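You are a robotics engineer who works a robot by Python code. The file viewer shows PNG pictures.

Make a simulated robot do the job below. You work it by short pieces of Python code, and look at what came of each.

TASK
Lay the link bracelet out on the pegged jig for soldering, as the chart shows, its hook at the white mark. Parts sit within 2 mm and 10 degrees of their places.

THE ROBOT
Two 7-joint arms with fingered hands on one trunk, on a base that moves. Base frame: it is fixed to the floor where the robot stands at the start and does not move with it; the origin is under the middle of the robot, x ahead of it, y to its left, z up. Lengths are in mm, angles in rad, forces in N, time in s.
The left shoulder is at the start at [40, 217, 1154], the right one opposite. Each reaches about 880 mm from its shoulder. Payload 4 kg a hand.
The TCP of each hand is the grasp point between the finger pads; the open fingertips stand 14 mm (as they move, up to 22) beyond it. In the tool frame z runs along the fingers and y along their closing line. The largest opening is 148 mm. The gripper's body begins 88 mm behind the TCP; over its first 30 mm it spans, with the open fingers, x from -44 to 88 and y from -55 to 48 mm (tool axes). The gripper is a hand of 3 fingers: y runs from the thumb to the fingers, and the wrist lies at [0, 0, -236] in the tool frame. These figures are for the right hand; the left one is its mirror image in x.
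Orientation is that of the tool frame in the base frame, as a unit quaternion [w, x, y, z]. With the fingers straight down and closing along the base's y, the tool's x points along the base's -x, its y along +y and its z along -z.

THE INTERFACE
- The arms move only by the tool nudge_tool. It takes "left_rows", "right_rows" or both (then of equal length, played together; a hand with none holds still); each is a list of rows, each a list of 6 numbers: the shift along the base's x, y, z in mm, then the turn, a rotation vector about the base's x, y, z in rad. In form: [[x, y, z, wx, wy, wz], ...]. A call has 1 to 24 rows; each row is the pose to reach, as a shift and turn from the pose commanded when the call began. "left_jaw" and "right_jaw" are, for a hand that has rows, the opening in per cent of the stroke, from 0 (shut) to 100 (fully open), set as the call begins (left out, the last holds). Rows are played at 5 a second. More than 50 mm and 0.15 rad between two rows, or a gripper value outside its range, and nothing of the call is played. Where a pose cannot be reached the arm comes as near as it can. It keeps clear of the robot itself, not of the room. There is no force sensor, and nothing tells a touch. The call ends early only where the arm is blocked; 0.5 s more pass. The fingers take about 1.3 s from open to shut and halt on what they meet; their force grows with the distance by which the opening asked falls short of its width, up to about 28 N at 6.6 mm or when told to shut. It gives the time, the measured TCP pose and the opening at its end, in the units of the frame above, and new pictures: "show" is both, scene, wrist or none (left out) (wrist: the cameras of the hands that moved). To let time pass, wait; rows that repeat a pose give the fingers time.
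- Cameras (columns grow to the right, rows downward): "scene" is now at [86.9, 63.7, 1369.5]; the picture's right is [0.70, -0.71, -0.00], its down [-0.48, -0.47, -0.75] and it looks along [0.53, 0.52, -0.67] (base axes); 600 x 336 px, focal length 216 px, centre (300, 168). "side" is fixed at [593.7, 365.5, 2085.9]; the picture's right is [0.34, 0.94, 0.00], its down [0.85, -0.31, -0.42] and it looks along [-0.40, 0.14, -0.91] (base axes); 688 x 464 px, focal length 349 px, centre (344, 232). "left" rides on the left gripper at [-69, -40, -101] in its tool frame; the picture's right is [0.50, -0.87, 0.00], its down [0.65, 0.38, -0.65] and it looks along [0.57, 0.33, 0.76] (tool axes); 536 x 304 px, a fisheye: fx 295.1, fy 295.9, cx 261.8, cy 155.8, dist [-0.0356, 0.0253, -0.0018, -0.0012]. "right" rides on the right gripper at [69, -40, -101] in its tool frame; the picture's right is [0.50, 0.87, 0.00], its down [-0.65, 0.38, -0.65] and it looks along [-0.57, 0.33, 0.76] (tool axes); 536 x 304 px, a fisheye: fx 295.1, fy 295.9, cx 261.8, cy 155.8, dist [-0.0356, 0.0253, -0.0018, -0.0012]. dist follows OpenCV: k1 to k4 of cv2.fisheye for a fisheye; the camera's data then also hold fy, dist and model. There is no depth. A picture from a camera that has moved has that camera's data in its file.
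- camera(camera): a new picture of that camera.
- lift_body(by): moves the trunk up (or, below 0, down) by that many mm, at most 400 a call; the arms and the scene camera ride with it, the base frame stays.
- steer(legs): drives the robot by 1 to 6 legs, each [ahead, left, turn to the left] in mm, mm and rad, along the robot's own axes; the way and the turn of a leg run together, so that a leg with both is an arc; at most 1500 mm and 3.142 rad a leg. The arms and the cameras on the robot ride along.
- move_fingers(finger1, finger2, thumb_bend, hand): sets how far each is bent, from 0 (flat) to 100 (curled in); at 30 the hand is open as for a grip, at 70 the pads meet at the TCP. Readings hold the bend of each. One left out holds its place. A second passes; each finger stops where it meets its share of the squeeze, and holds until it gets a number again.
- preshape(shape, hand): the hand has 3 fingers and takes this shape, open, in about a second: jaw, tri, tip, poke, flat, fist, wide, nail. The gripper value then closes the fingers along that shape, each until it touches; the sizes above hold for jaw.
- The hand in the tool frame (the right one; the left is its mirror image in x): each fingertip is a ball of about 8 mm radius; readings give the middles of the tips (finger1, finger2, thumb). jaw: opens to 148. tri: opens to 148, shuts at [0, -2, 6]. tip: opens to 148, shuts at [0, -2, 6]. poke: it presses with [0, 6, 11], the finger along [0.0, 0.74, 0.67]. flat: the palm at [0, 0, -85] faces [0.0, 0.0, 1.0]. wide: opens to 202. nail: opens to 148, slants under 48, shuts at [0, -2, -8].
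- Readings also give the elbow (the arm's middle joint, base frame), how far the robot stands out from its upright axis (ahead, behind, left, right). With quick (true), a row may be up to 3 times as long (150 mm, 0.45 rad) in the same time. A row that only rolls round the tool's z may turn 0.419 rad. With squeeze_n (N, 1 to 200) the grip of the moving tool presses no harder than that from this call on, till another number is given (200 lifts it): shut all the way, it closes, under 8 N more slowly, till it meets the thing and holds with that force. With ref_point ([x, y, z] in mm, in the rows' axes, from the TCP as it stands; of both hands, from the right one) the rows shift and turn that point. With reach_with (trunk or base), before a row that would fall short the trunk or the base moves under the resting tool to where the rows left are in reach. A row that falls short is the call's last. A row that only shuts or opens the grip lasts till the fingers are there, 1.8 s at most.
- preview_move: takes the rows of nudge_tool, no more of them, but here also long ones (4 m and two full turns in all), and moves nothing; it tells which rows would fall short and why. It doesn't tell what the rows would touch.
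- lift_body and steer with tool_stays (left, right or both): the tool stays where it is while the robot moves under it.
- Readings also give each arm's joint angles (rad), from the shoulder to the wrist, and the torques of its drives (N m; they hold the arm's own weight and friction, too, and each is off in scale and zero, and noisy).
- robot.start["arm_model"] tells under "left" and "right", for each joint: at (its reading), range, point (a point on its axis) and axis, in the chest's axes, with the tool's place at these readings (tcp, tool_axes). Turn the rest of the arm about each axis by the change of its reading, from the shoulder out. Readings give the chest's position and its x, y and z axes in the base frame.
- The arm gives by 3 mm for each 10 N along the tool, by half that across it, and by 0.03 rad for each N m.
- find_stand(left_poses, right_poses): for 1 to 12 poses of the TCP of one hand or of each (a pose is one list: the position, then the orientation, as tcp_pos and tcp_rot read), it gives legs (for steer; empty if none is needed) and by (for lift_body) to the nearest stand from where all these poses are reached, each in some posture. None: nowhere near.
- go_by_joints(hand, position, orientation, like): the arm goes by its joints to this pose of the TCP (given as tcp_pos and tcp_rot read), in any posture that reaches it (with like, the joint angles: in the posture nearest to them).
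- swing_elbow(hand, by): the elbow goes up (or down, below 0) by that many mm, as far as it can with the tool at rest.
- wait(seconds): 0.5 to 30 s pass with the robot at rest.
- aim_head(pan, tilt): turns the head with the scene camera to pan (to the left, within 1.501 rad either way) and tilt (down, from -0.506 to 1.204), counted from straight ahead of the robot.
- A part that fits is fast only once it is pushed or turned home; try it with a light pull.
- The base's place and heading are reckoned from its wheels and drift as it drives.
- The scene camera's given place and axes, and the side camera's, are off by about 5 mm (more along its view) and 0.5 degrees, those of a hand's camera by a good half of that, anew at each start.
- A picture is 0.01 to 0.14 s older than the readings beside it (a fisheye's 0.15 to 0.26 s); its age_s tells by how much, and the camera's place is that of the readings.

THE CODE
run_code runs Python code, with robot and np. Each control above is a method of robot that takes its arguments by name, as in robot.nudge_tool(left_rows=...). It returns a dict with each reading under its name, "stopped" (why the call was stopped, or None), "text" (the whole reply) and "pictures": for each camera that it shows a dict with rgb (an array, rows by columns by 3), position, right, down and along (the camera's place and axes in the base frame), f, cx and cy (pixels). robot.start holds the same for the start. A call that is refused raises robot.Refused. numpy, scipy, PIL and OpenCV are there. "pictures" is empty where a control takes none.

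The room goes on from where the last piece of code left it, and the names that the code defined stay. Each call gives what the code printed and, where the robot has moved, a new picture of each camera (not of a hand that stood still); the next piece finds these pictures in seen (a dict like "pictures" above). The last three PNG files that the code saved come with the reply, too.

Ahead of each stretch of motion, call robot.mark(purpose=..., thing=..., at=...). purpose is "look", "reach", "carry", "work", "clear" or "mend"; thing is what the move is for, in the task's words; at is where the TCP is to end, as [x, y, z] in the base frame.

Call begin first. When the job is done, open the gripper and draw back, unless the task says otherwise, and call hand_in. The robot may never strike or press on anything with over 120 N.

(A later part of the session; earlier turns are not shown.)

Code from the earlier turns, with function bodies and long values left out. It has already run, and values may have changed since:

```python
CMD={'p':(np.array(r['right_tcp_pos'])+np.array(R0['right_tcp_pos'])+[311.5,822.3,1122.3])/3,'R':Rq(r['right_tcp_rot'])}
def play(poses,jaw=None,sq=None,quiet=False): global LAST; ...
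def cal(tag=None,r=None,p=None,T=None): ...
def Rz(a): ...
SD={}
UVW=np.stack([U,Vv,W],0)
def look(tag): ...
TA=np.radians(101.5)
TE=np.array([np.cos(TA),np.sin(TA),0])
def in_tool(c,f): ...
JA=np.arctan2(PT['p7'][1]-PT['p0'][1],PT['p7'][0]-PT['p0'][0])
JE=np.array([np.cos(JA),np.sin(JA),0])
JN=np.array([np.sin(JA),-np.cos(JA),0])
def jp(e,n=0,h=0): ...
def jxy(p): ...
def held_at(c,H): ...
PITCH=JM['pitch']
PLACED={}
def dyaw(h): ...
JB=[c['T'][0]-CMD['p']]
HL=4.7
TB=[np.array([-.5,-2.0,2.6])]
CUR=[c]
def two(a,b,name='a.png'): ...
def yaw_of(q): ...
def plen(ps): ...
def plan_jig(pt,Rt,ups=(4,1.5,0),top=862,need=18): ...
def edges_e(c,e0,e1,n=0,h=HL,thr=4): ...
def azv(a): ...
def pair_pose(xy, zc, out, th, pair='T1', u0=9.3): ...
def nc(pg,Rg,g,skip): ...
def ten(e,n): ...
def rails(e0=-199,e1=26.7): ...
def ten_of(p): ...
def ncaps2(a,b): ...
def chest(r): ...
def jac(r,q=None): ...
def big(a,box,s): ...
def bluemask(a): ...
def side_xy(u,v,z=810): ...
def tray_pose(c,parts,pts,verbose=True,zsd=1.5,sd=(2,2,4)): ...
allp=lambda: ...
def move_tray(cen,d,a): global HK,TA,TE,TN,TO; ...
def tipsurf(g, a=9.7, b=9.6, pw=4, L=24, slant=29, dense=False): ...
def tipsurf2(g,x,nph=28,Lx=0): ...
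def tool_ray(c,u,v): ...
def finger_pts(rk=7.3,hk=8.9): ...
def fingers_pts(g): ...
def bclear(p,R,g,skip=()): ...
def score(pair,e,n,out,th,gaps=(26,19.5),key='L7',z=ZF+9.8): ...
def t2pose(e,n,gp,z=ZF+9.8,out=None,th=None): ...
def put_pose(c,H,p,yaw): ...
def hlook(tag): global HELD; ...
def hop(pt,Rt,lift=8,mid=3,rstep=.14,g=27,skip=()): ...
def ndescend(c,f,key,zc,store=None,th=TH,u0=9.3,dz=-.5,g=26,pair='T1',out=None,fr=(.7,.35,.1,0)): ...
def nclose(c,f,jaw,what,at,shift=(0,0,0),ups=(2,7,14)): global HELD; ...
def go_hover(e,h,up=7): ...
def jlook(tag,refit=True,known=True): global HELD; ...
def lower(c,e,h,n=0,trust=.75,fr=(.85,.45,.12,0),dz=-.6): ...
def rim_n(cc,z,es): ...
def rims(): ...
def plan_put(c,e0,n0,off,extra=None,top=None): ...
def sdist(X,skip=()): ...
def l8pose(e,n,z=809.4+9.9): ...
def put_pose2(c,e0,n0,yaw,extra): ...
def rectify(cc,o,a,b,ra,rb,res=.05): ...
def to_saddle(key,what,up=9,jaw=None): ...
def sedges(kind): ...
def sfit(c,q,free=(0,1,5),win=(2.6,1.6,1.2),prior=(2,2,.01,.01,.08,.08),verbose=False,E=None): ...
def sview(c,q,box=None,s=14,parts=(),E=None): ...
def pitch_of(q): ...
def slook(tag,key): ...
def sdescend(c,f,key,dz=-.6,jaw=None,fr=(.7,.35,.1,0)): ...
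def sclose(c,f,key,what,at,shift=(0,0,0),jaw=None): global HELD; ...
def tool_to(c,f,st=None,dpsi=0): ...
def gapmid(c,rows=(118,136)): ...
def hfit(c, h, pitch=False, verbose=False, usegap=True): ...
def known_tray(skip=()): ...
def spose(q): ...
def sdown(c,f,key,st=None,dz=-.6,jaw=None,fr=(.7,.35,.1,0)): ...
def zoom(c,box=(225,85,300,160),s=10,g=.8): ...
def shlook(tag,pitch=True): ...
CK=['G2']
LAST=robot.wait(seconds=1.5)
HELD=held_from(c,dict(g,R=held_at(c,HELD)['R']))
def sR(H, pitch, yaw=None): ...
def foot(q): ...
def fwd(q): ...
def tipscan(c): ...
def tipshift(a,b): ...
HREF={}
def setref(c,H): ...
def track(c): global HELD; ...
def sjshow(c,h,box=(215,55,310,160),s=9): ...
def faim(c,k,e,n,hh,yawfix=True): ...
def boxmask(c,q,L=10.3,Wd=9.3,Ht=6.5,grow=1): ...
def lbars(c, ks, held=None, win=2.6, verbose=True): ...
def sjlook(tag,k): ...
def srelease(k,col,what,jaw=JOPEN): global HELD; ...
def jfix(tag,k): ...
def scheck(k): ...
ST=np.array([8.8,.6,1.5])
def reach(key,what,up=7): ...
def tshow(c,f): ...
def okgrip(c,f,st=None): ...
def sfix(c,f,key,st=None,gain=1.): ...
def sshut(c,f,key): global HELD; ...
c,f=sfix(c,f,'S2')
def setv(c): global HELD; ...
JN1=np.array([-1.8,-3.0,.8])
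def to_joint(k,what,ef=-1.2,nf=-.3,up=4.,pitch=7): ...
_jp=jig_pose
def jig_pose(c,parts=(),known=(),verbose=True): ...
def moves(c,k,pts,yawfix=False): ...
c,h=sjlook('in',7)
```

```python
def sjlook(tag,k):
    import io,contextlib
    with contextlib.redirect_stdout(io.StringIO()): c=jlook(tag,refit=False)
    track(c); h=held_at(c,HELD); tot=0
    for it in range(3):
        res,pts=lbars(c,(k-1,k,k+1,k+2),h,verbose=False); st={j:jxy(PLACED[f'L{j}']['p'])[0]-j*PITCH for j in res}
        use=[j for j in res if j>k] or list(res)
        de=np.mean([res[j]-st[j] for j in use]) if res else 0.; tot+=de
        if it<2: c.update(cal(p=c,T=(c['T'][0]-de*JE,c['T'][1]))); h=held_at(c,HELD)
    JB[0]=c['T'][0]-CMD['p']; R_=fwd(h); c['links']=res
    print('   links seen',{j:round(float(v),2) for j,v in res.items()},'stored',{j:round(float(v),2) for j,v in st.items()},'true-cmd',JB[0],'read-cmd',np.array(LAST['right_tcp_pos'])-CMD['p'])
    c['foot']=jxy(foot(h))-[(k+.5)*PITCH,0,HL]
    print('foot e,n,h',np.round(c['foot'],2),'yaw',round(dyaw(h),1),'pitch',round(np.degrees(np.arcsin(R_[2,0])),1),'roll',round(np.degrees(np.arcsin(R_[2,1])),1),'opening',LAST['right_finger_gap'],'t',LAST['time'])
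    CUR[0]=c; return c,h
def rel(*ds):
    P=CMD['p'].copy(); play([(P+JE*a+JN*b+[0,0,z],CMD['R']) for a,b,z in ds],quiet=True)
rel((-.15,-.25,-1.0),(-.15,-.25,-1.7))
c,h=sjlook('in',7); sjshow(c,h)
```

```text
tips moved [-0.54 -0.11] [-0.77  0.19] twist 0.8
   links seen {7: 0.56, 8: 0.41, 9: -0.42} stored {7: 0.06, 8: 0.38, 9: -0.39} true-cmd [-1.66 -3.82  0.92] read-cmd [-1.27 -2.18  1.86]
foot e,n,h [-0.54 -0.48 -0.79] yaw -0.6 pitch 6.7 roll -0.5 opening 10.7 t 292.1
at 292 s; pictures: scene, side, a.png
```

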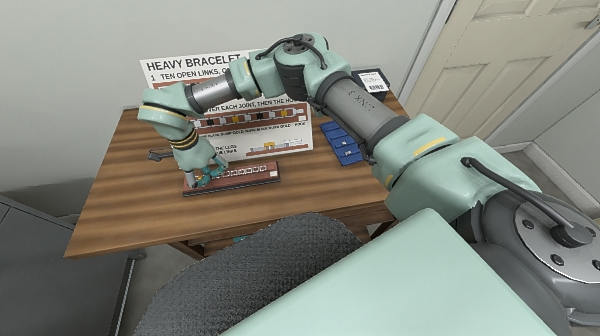

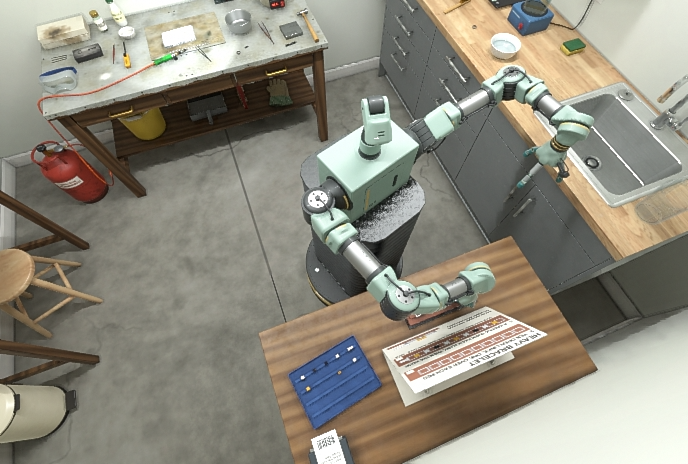

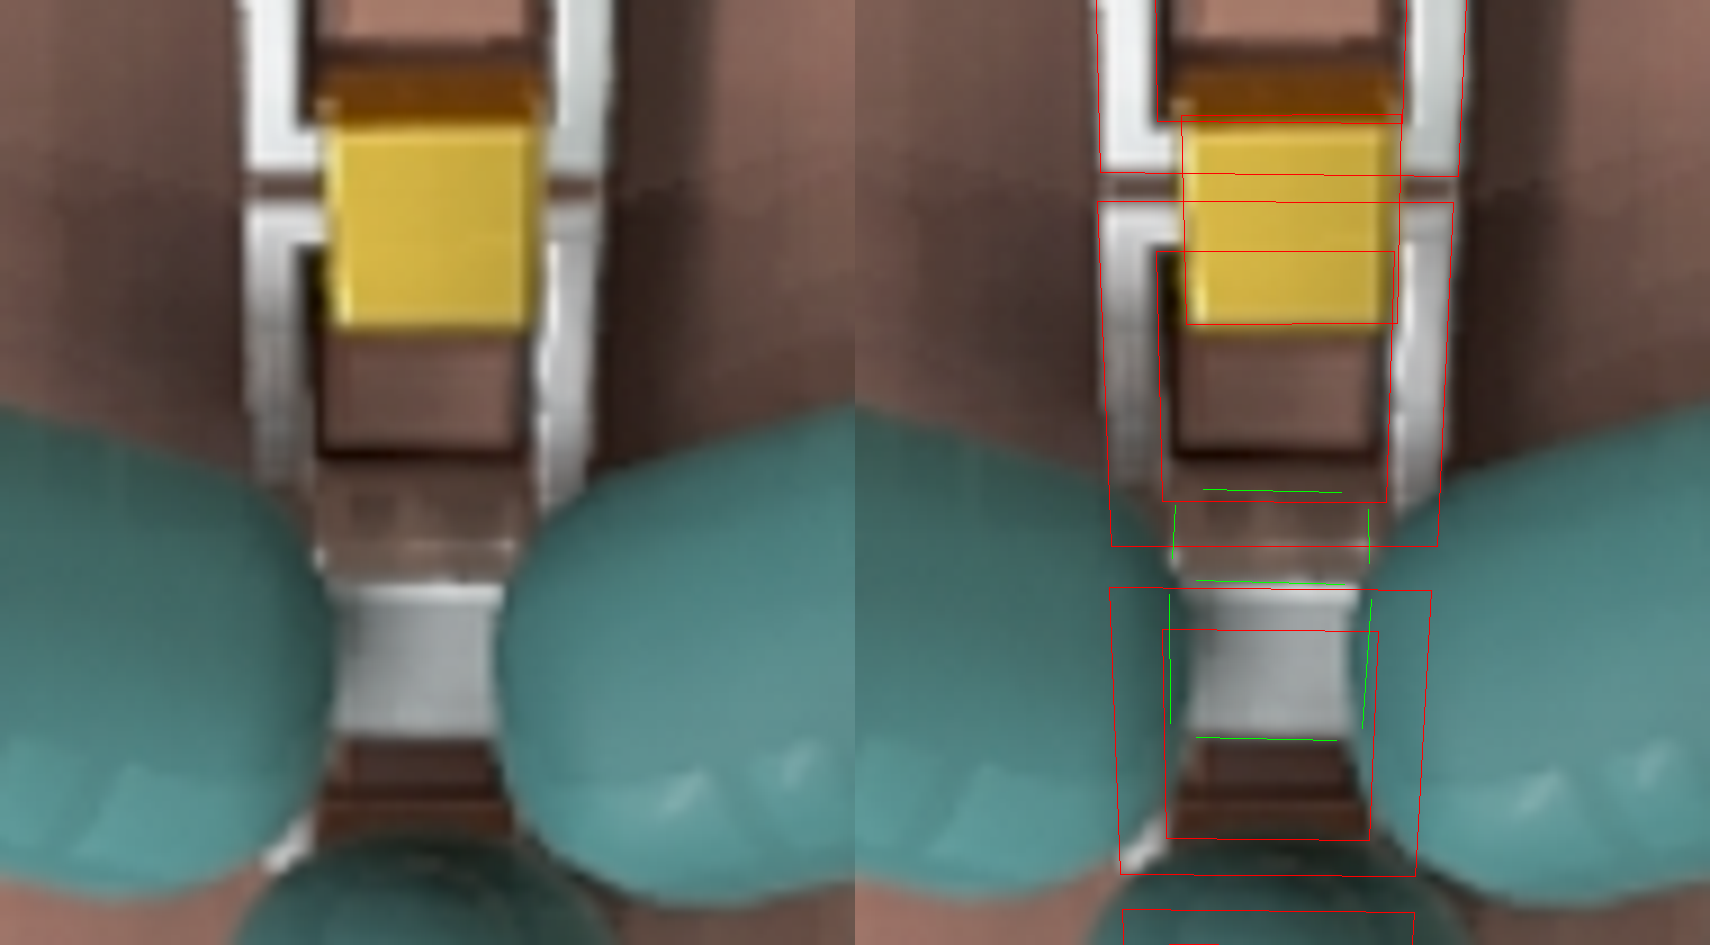

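```python
rel((.6,.05,0),(1.0,.05,-.3),(1.0,.05,-1.2),(.9,.05,-2.1))
c,h=sjlook('seat',7); sjshow(c,h)
```

```text
tips moved [-0.57 -0.12] [-0.7   0.15] twist 0.7
   links seen {8: 0.05, 9: -0.06} stored {8: 0.38, 9: -0.39} true-cmd [-1.95 -3.98  1.07] read-cmd [-0.09 -1.98  0.96]
foot e,n,h [ 0.23 -0.73 -2.75] yaw -0.5 pitch 6.8 roll -0.5 opening 10.7 t 293.3
at 293 s; pictures: scene, side, a.png
```

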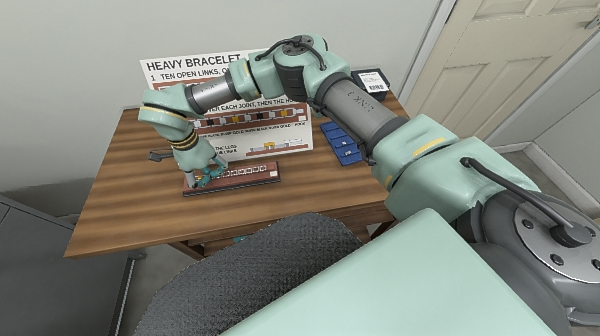

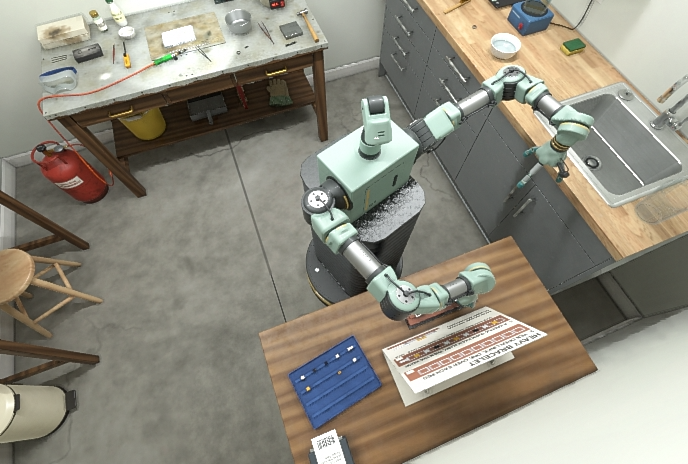

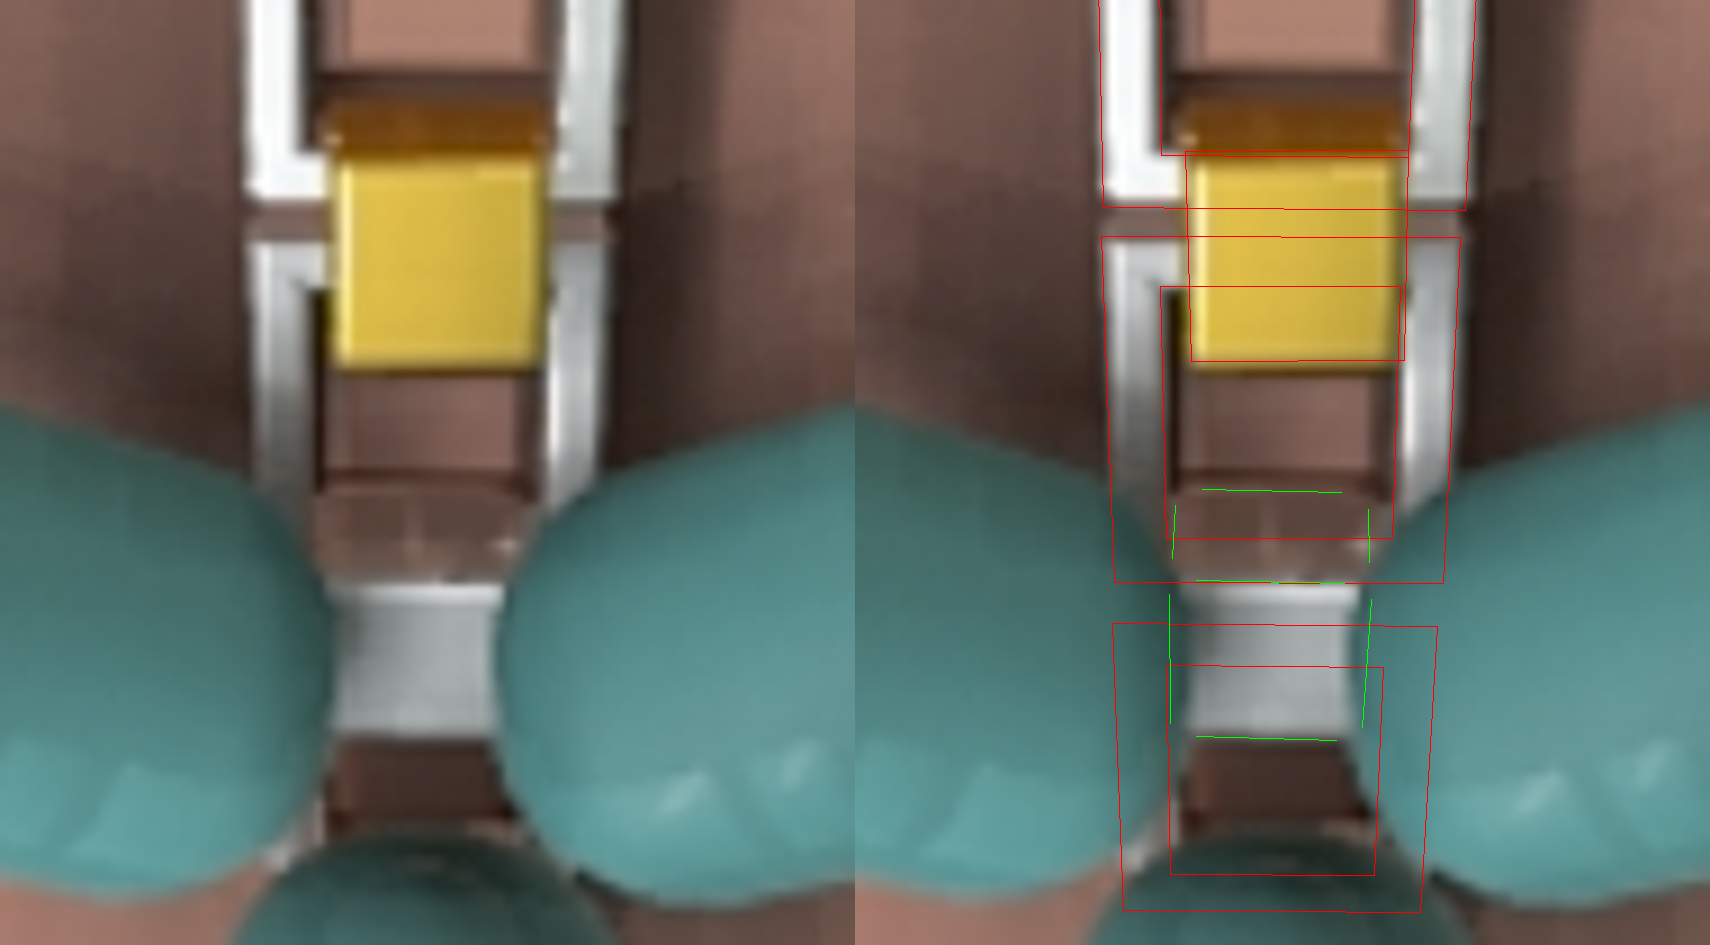

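```python
def jfix(tag,k):
    import io,contextlib
    with contextlib.redirect_stdout(io.StringIO()): c=jlook(tag,refit=False)
    for it in range(3):
        res,pts=lbars(c,(k-1,k,k+1,k+2),None,verbose=False); st={j:jxy(PLACED[f'L{j}']['p'])[0]-j*PITCH for j in res}
        use=[j for j in res if j in(k-1,k+2)] or list(res)
        de=np.mean([res[j]-st[j] for j in use]) if res else 0.
        if it<2: c.update(cal(p=c,T=(c['T'][0]-de*JE,c['T'][1])))
    JB[0]=c['T'][0]-CMD['p']; print('   links seen',{j:round(float(v),2) for j,v in res.items()},'stored',{j:round(float(v),2) for j,v in st.items()}); c['links']=res; CUR[0]=c; return c
c,g=srelease(7,'silver','silver saddle on its joint')
```

```text
links seen {7: 0.27, 8: -0.21, 9: -0.39} stored {7: 0.06, 8: 0.38, 9: -0.39}
   edges {0: (7, -0.27), 1: (7, -0.35), 2: (7, 0.49), 3: (5, 0.74), 4: (7, -0.18)}
saddle 7 at [ 0.1 -0.   8. ] yaw 3.6 rms 0.58
at 295 s; pictures: scene, right, side, a.png
```

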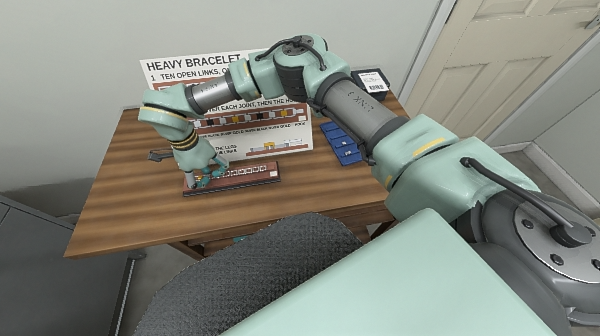

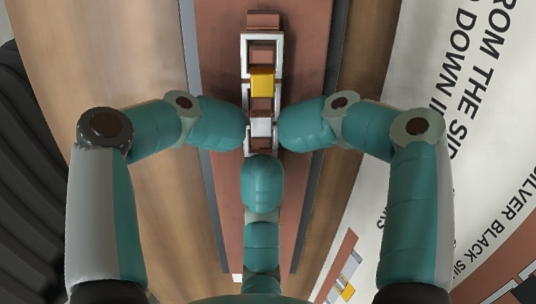

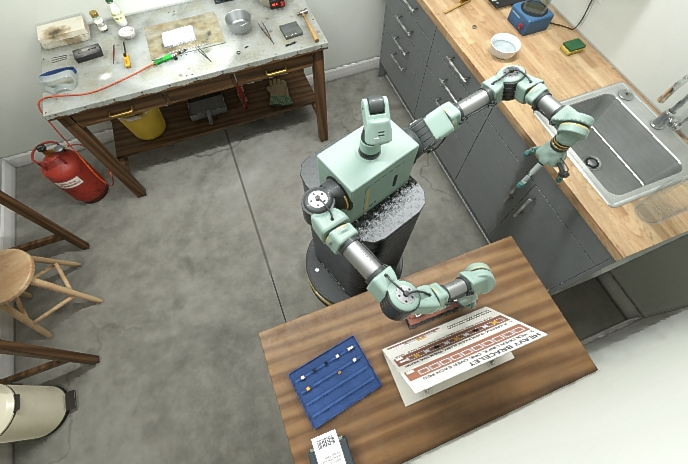

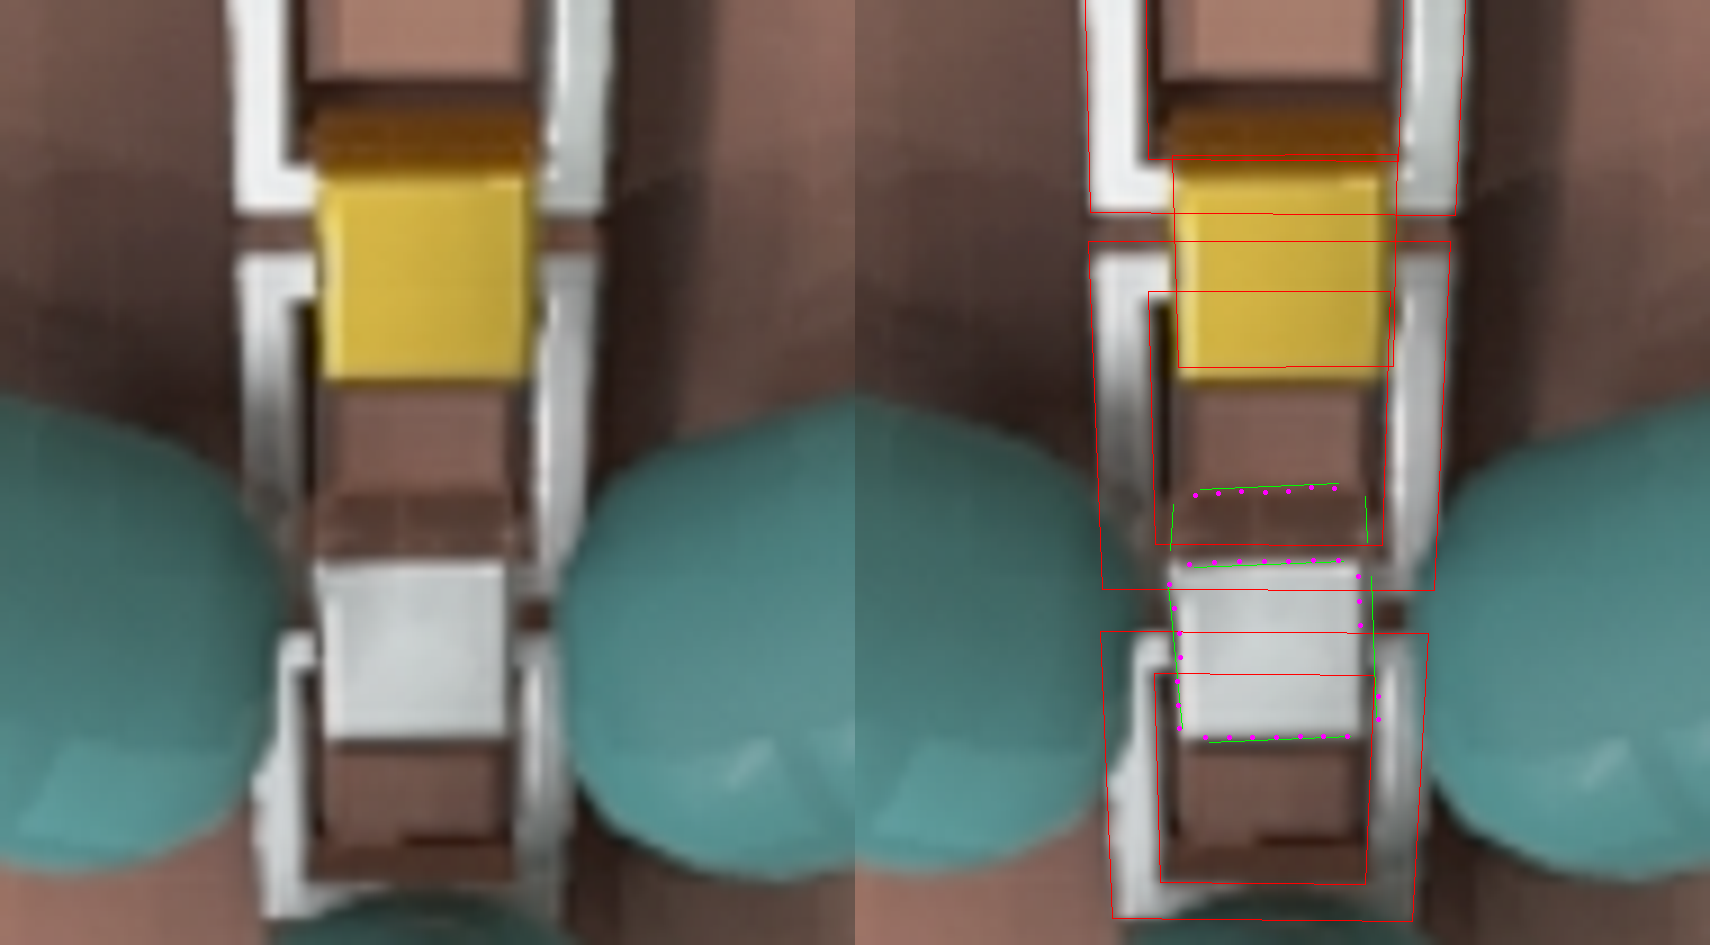

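```python
def setlink(j,x):
    q=PLACED[f'L{j}']; e=jxy(q['p']); PLACED[f'L{j}']=dict(q,p=jp(j*PITCH+x,e[1],e[2]))
def setsad(k,x,n):
    PLACED[f'S{k}']=dict(PLACED[f'S{k}'],p=jp((k+.5)*PITCH+x,n,8.),R=Rz(JA))
setlink(8,-.2); setlink(7,.2); setsad(7,.1,-.3); setsad(8,-.5,.15)
SOFF=np.array([.1,-.6,3.4]); JN1=np.array([-1.8,-3.2,.8])
def slook(tag,key,q=None):
    import io,contextlib
    c=look(tag); t,R=c['T']; c.update(cal(p=c,T=((t+2*(CMD['p']+TB[0]))/3,R)))
    with contextlib.redirect_stdout(io.StringIO()): c=tray_pose(c,allp(),known_tray((key,)))
    f=sfit(c,SD[key],win=(6,2,1.2))
    de=(f['p']-SD[key]['p'])@TE
    c.update(cal(p=c,T=(c['T'][0]-de*TE*[1,1,0],c['T'][1]))); f=sfit(c,SD[key],win=(2,1.2)); TB[0]=c['T'][0]-CMD['p']
    a,b=in_tool(c,f); print('saddle',ten_of(f['p']),'de',round(de,2),'yaw',round((np.degrees(yaw_of(f)-TA)+90)%180-90,1),'in tool',a,'rms',round(f['rms'],2),len(f['O']),'true-cmd',TB[0],'read-cmd',np.array(LAST['right_tcp_pos'])-CMD['p']); CUR[0]=c; return c,f
def sdown(c,f,key,st=None,trust=.4,fr=(.7,.35,.1,0)):
    pg,Rg=tool_to(c,f,st); off=trust*TB[0]+(1-trust)*SOFF; p=pg-off; d=p-CMD['p']; print('step',d); R=CMD['R']
    play([(p+[0,0,-d[2]*a],R) for a in fr],quiet=True); TB[0]=off
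    return slook(key+'g',key)
c,f=reach('B1','black saddle'); tshow(c,f)
```

```text
17 rows, chart clear 31 30 (455, 505, (0.1, 0.9))
t 298.6 tcp [484.7, 339.9, 825.2] err [ 0.88 -2.41  2.89] rot err(mrad) [-0. -5. -2.] gap 17.1 stopped None
(pictures until still: 6 )
saddle [-89.   -39.69 816.  ] de -0.13 yaw -0.5 in tool [ 9.79 -2.06  9.37] rms 0.47 35 true-cmd [2.47 0.03 4.38] read-cmd [ 0.88 -2.41  2.89]
at 299 s; pictures: scene, right, side, a.png
```

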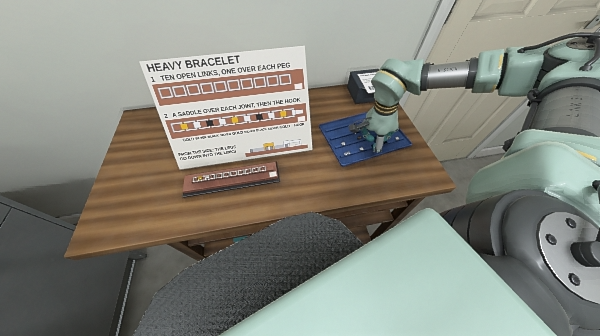

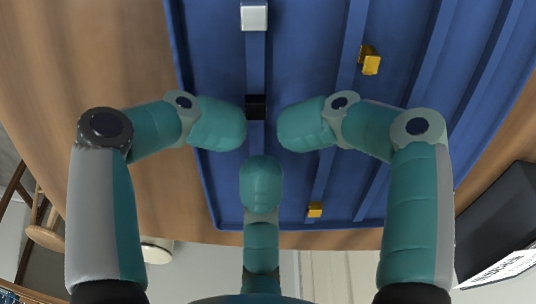

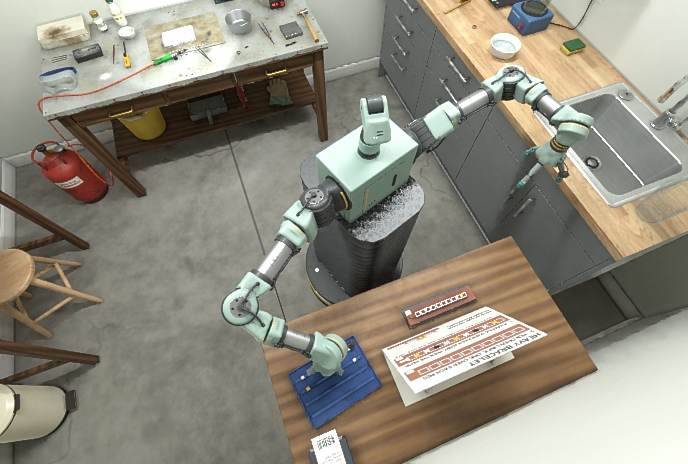

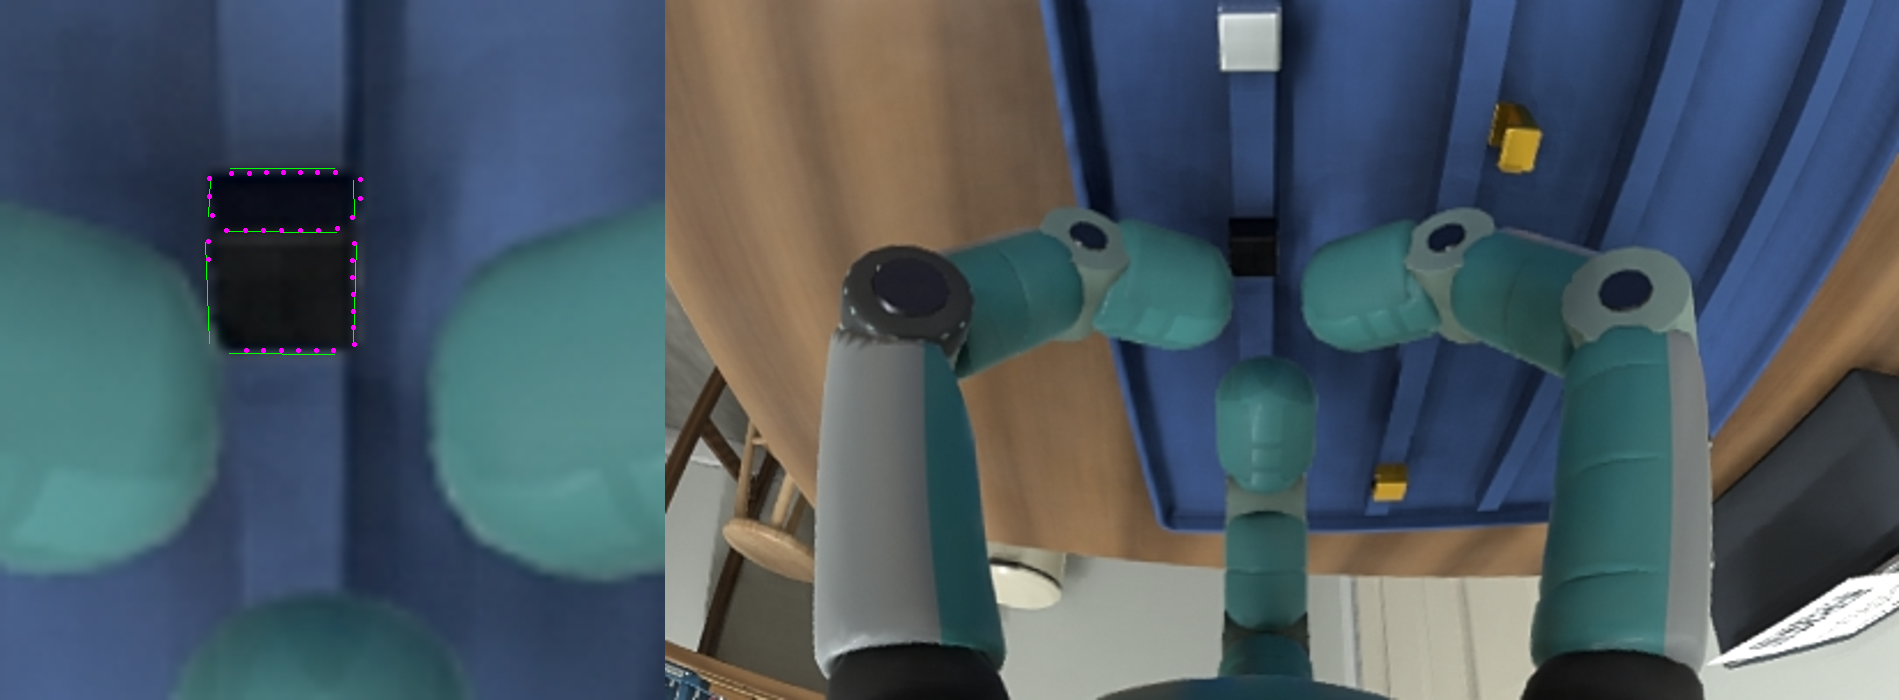

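```python
def okgrip(c,f,st=None):
    st=ST if st is None else st; a,b=in_tool(c,f); d=a-st
    return -2<d[0]<1.6 and abs(d[1])<1.3 and -.7<d[2]<.9
c,f=sdown(c,f,'B1',trust=.65)
if okgrip(c,f): c,g=sshut(c,f,'B1'); setv(c)
else: tshow(c,f)
```

```text
step [-1.72 -0.43 -7.6 ]
saddle [-89.   -39.25 816.  ] de 0.11 yaw 0.6 in tool [8.89 1.7  0.  ] rms 0.44 33 true-cmd [ 1.07 -0.63  2.55] read-cmd [-1.09 -2.18  1.39]
at 300 s; pictures: scene, right, side, a.png
```

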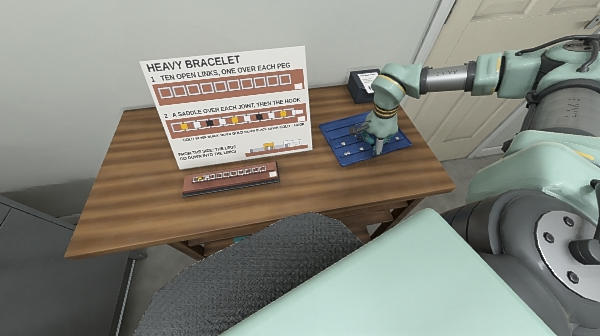

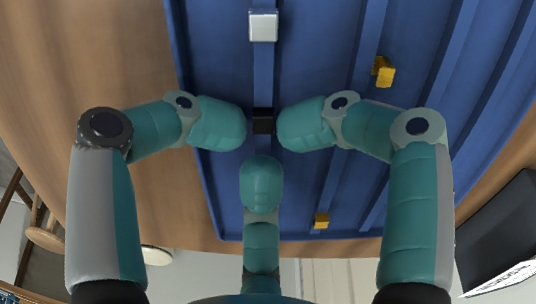

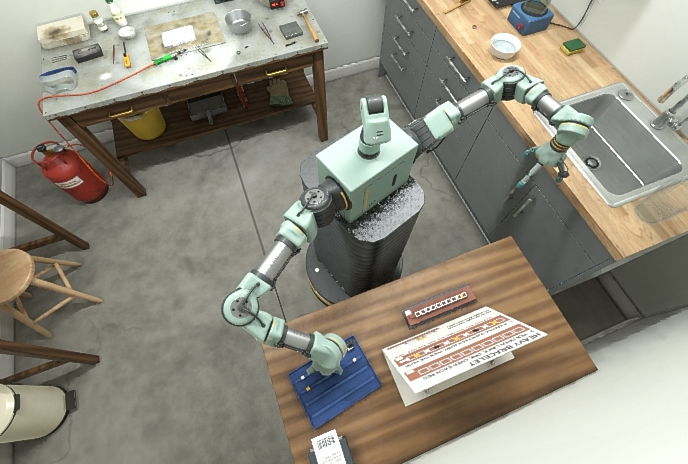

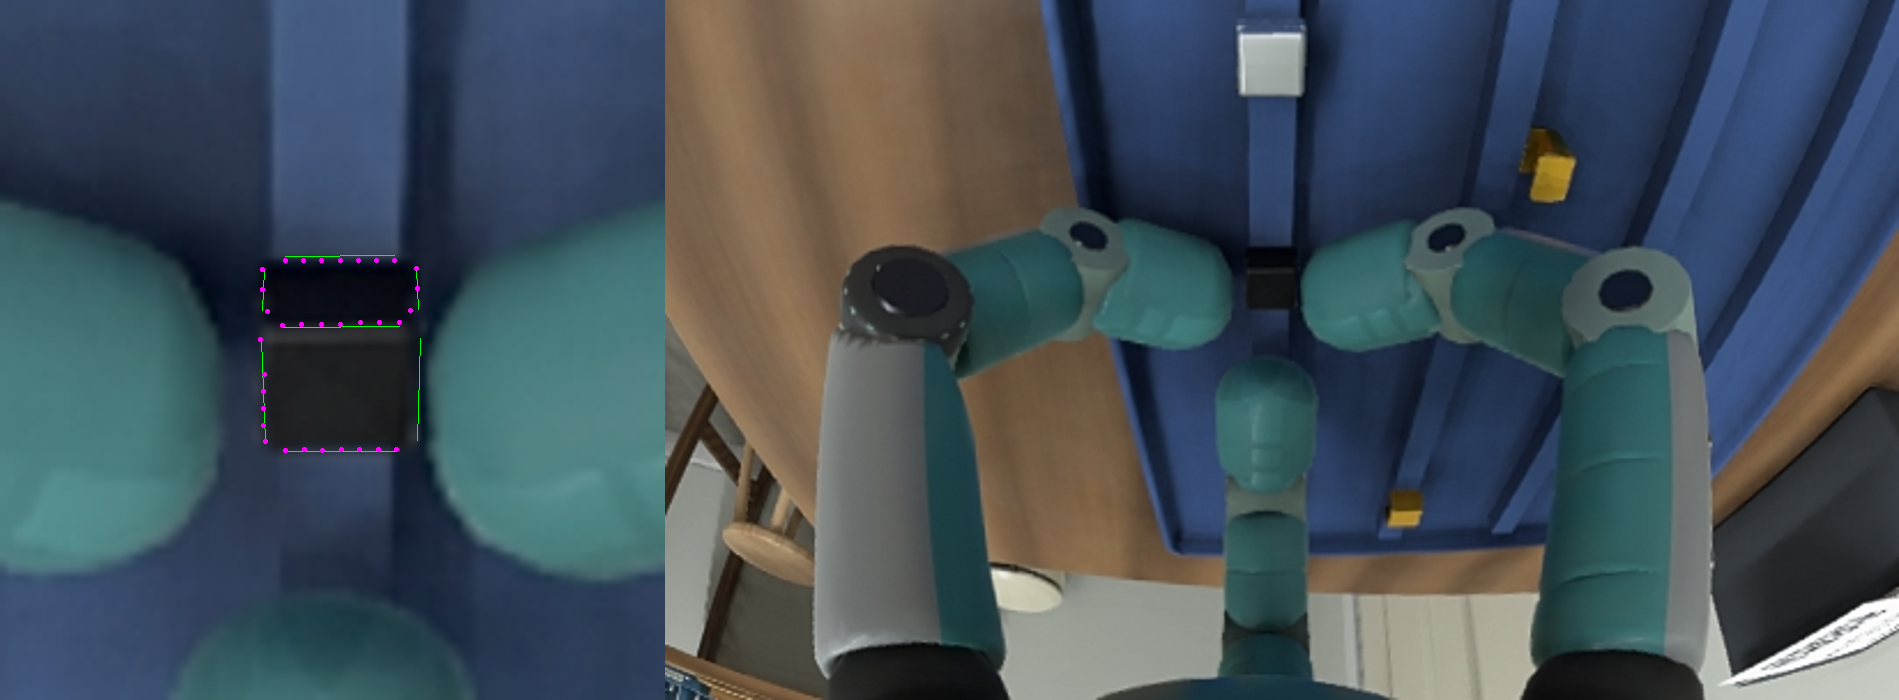

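```python
c,f=sfix(c,f,'B1',gain=.9)
if okgrip(c,f): c,g=sshut(c,f,'B1'); setv(c)
else: tshow(c,f)
```

```text
fix [0.91 0.46 1.33]
(pictures until still: 5 )
saddle [-89.   -39.62 816.  ] de 0.02 yaw -0.8 in tool [7.85 1.05 0.27] rms 0.42 37 true-cmd [0.24 0.03 1.35] read-cmd [-0.11 -0.93  0.16]
at 301 s; pictures: scene, side, a.png
```

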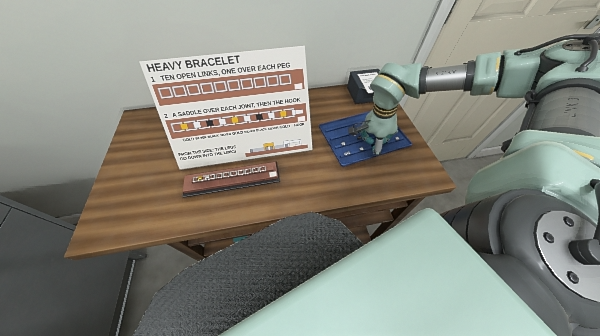

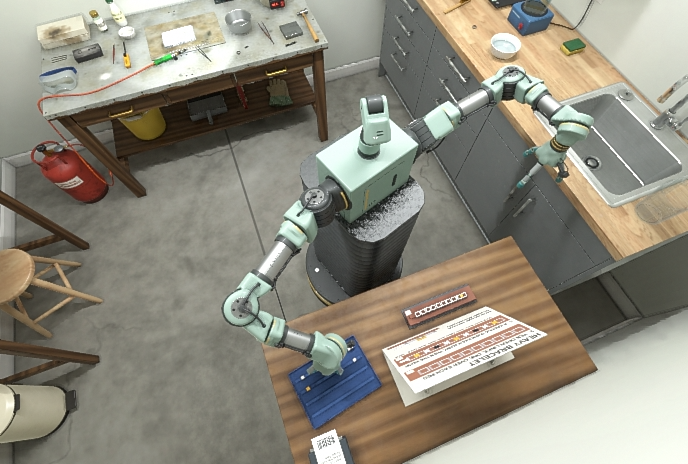

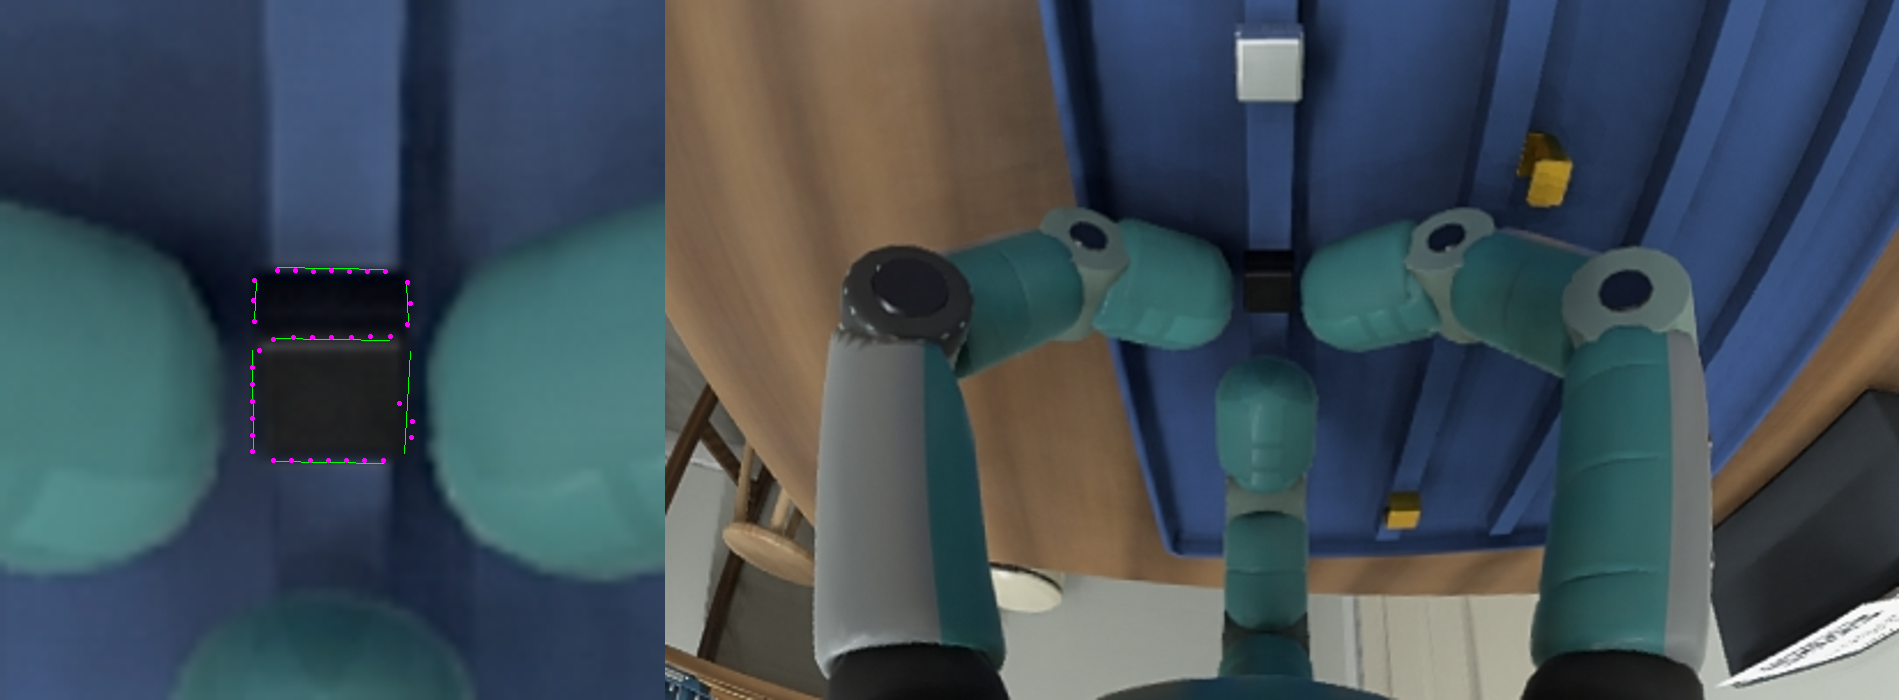

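```python
play([(CMD['p']+[0,0,1.2],CMD['R'])],quiet=True); c,f=slook('B1g','B1')
if okgrip(c,f): c,g=sshut(c,f,'B1'); setv(c)
else: tshow(c,f)
```

```text
saddle [-89.   -39.56 816.  ] de 0.14 yaw 1.6 in tool [8.   0.66 1.84] rms 0.4 38 true-cmd [0.63 0.18 1.73] read-cmd [-0.61 -0.53  0.86]
t 302.5 tcp [482.4, 341.9, 818.4] err [-0.61 -0.43  1.16] rot err(mrad) [-0. -5. -2.] gap 9.1 stopped None
tray fix [-0.06  0.12  0.89 -1.33  0.99  5.96] sd [0.14 0.46 0.32] edges 29 pts 1 rms 0.5
   edges {0: (7, -0.23), 1: (7, -0.26), 2: (7, 0.32), 3: (2, -0.1), 4: (2, 0.0)}
before [8.   0.66 1.84] held uvw [7.62 1.66 2.8 ] yaw -0.9 rms 0.31 gap [252.9 271.7] 9.1 vs first grip [[2.52, -0.44], [1.22, 1.2]]
uvw [7.62 1.41 2.8 ]
at 303 s; pictures: scene, right, side, a.png
```

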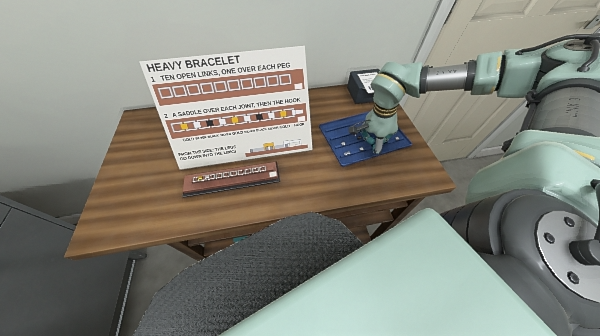

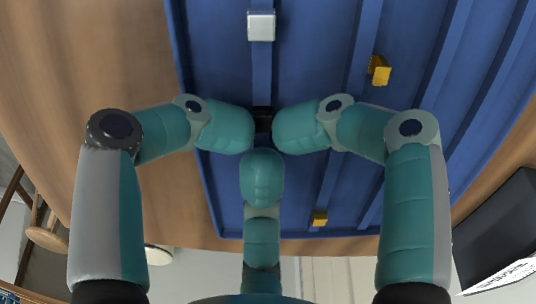

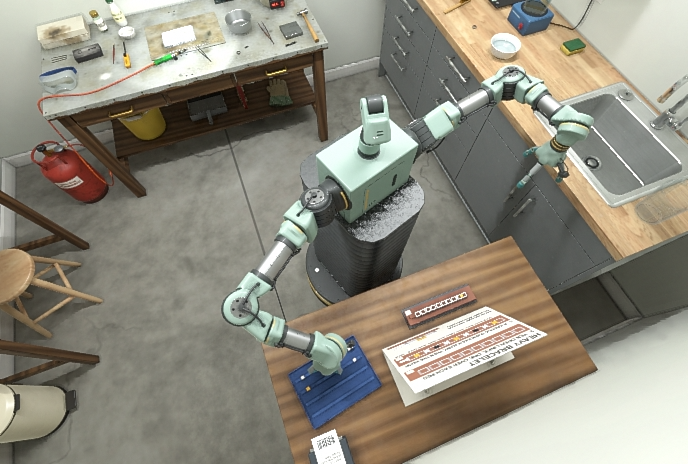

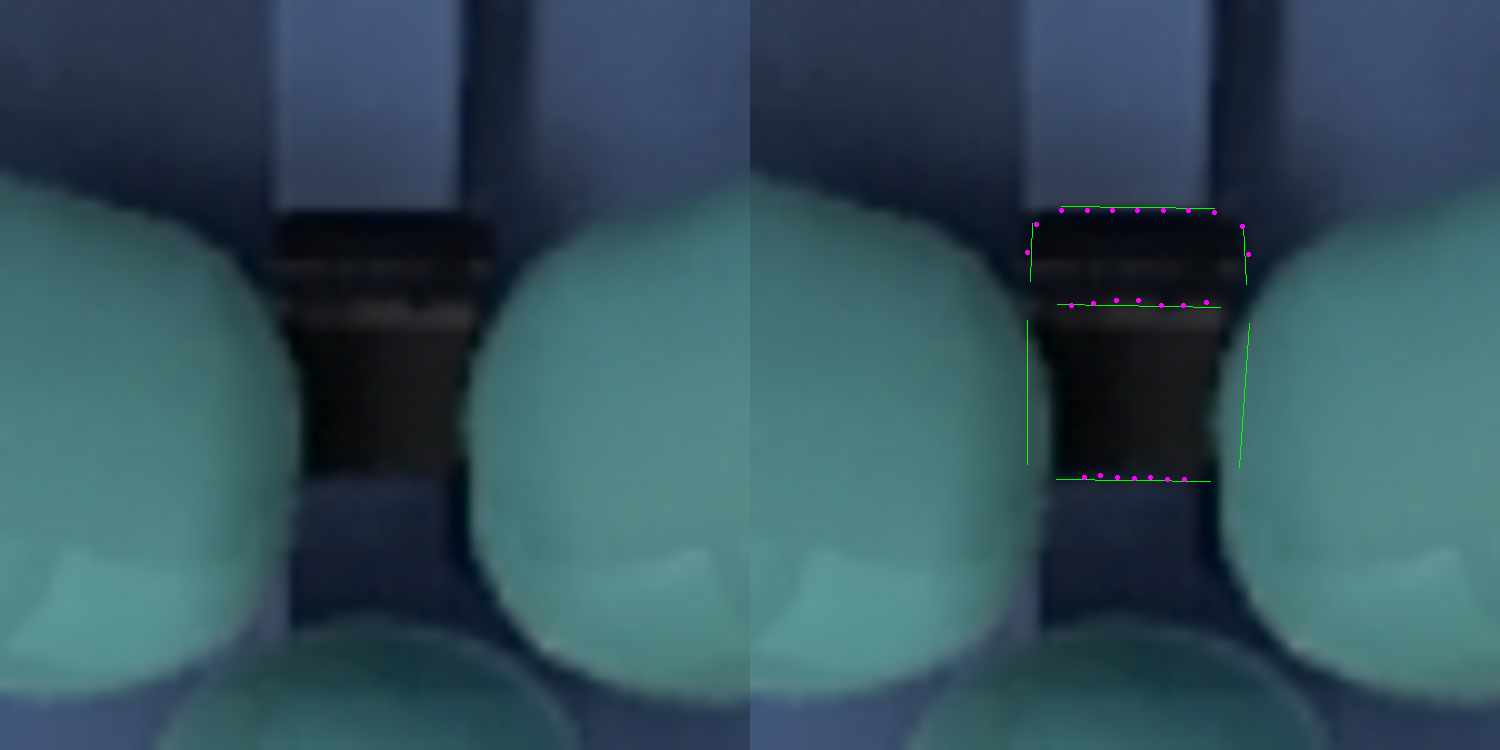

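```python
def slift(what,k):
    robot.mark(purpose="carry", thing=what, at=[float(v) for v in jp((k+.5)*PITCH-8,0,10)])
    c0=CUR[0]; p=CMD['p']; R=CMD['R']; play([(p+[0,0,a],R) for a in (1.5,4)],quiet=True)
    c,g=shlook(CK[0]+'l',pitch=False); print('tips',[np.round(x[:2],2).tolist() for x,n,m in tipshift(HREF['scan'],tipscan(c))],LAST['right_finger_gap'])
    two(zoom(c0,g=.6),zoom(c,g=.6)); return c,g
c,g=slift('black saddle to its joint',6)
```

```text
(pictures until still: 12 )
tray fix [ 0.26 -0.58 -0.69 -2.46  0.81  5.59] sd [0.14 0.47 0.34] edges 30 pts 1 rms 0.49
   edges {0: (7, -0.51), 1: (7, -0.15), 2: (7, 0.74), 3: (2, -0.23), 4: (3, 0.2)}
held at [-89.73 -38.74 819.31] yaw 3.6 pitch -0.0 rms 0.54 uvw [7.89 1.38 2.77] true-cmd [ 0.84 -0.28  1.92] gap (np.float64(251.75999999999956), np.float64(270.4399999999985))
tips [[-1.27, 0.0], [-1.2, -0.14]] 9.2
at 304 s; pictures: scene, right, side, a.png
```

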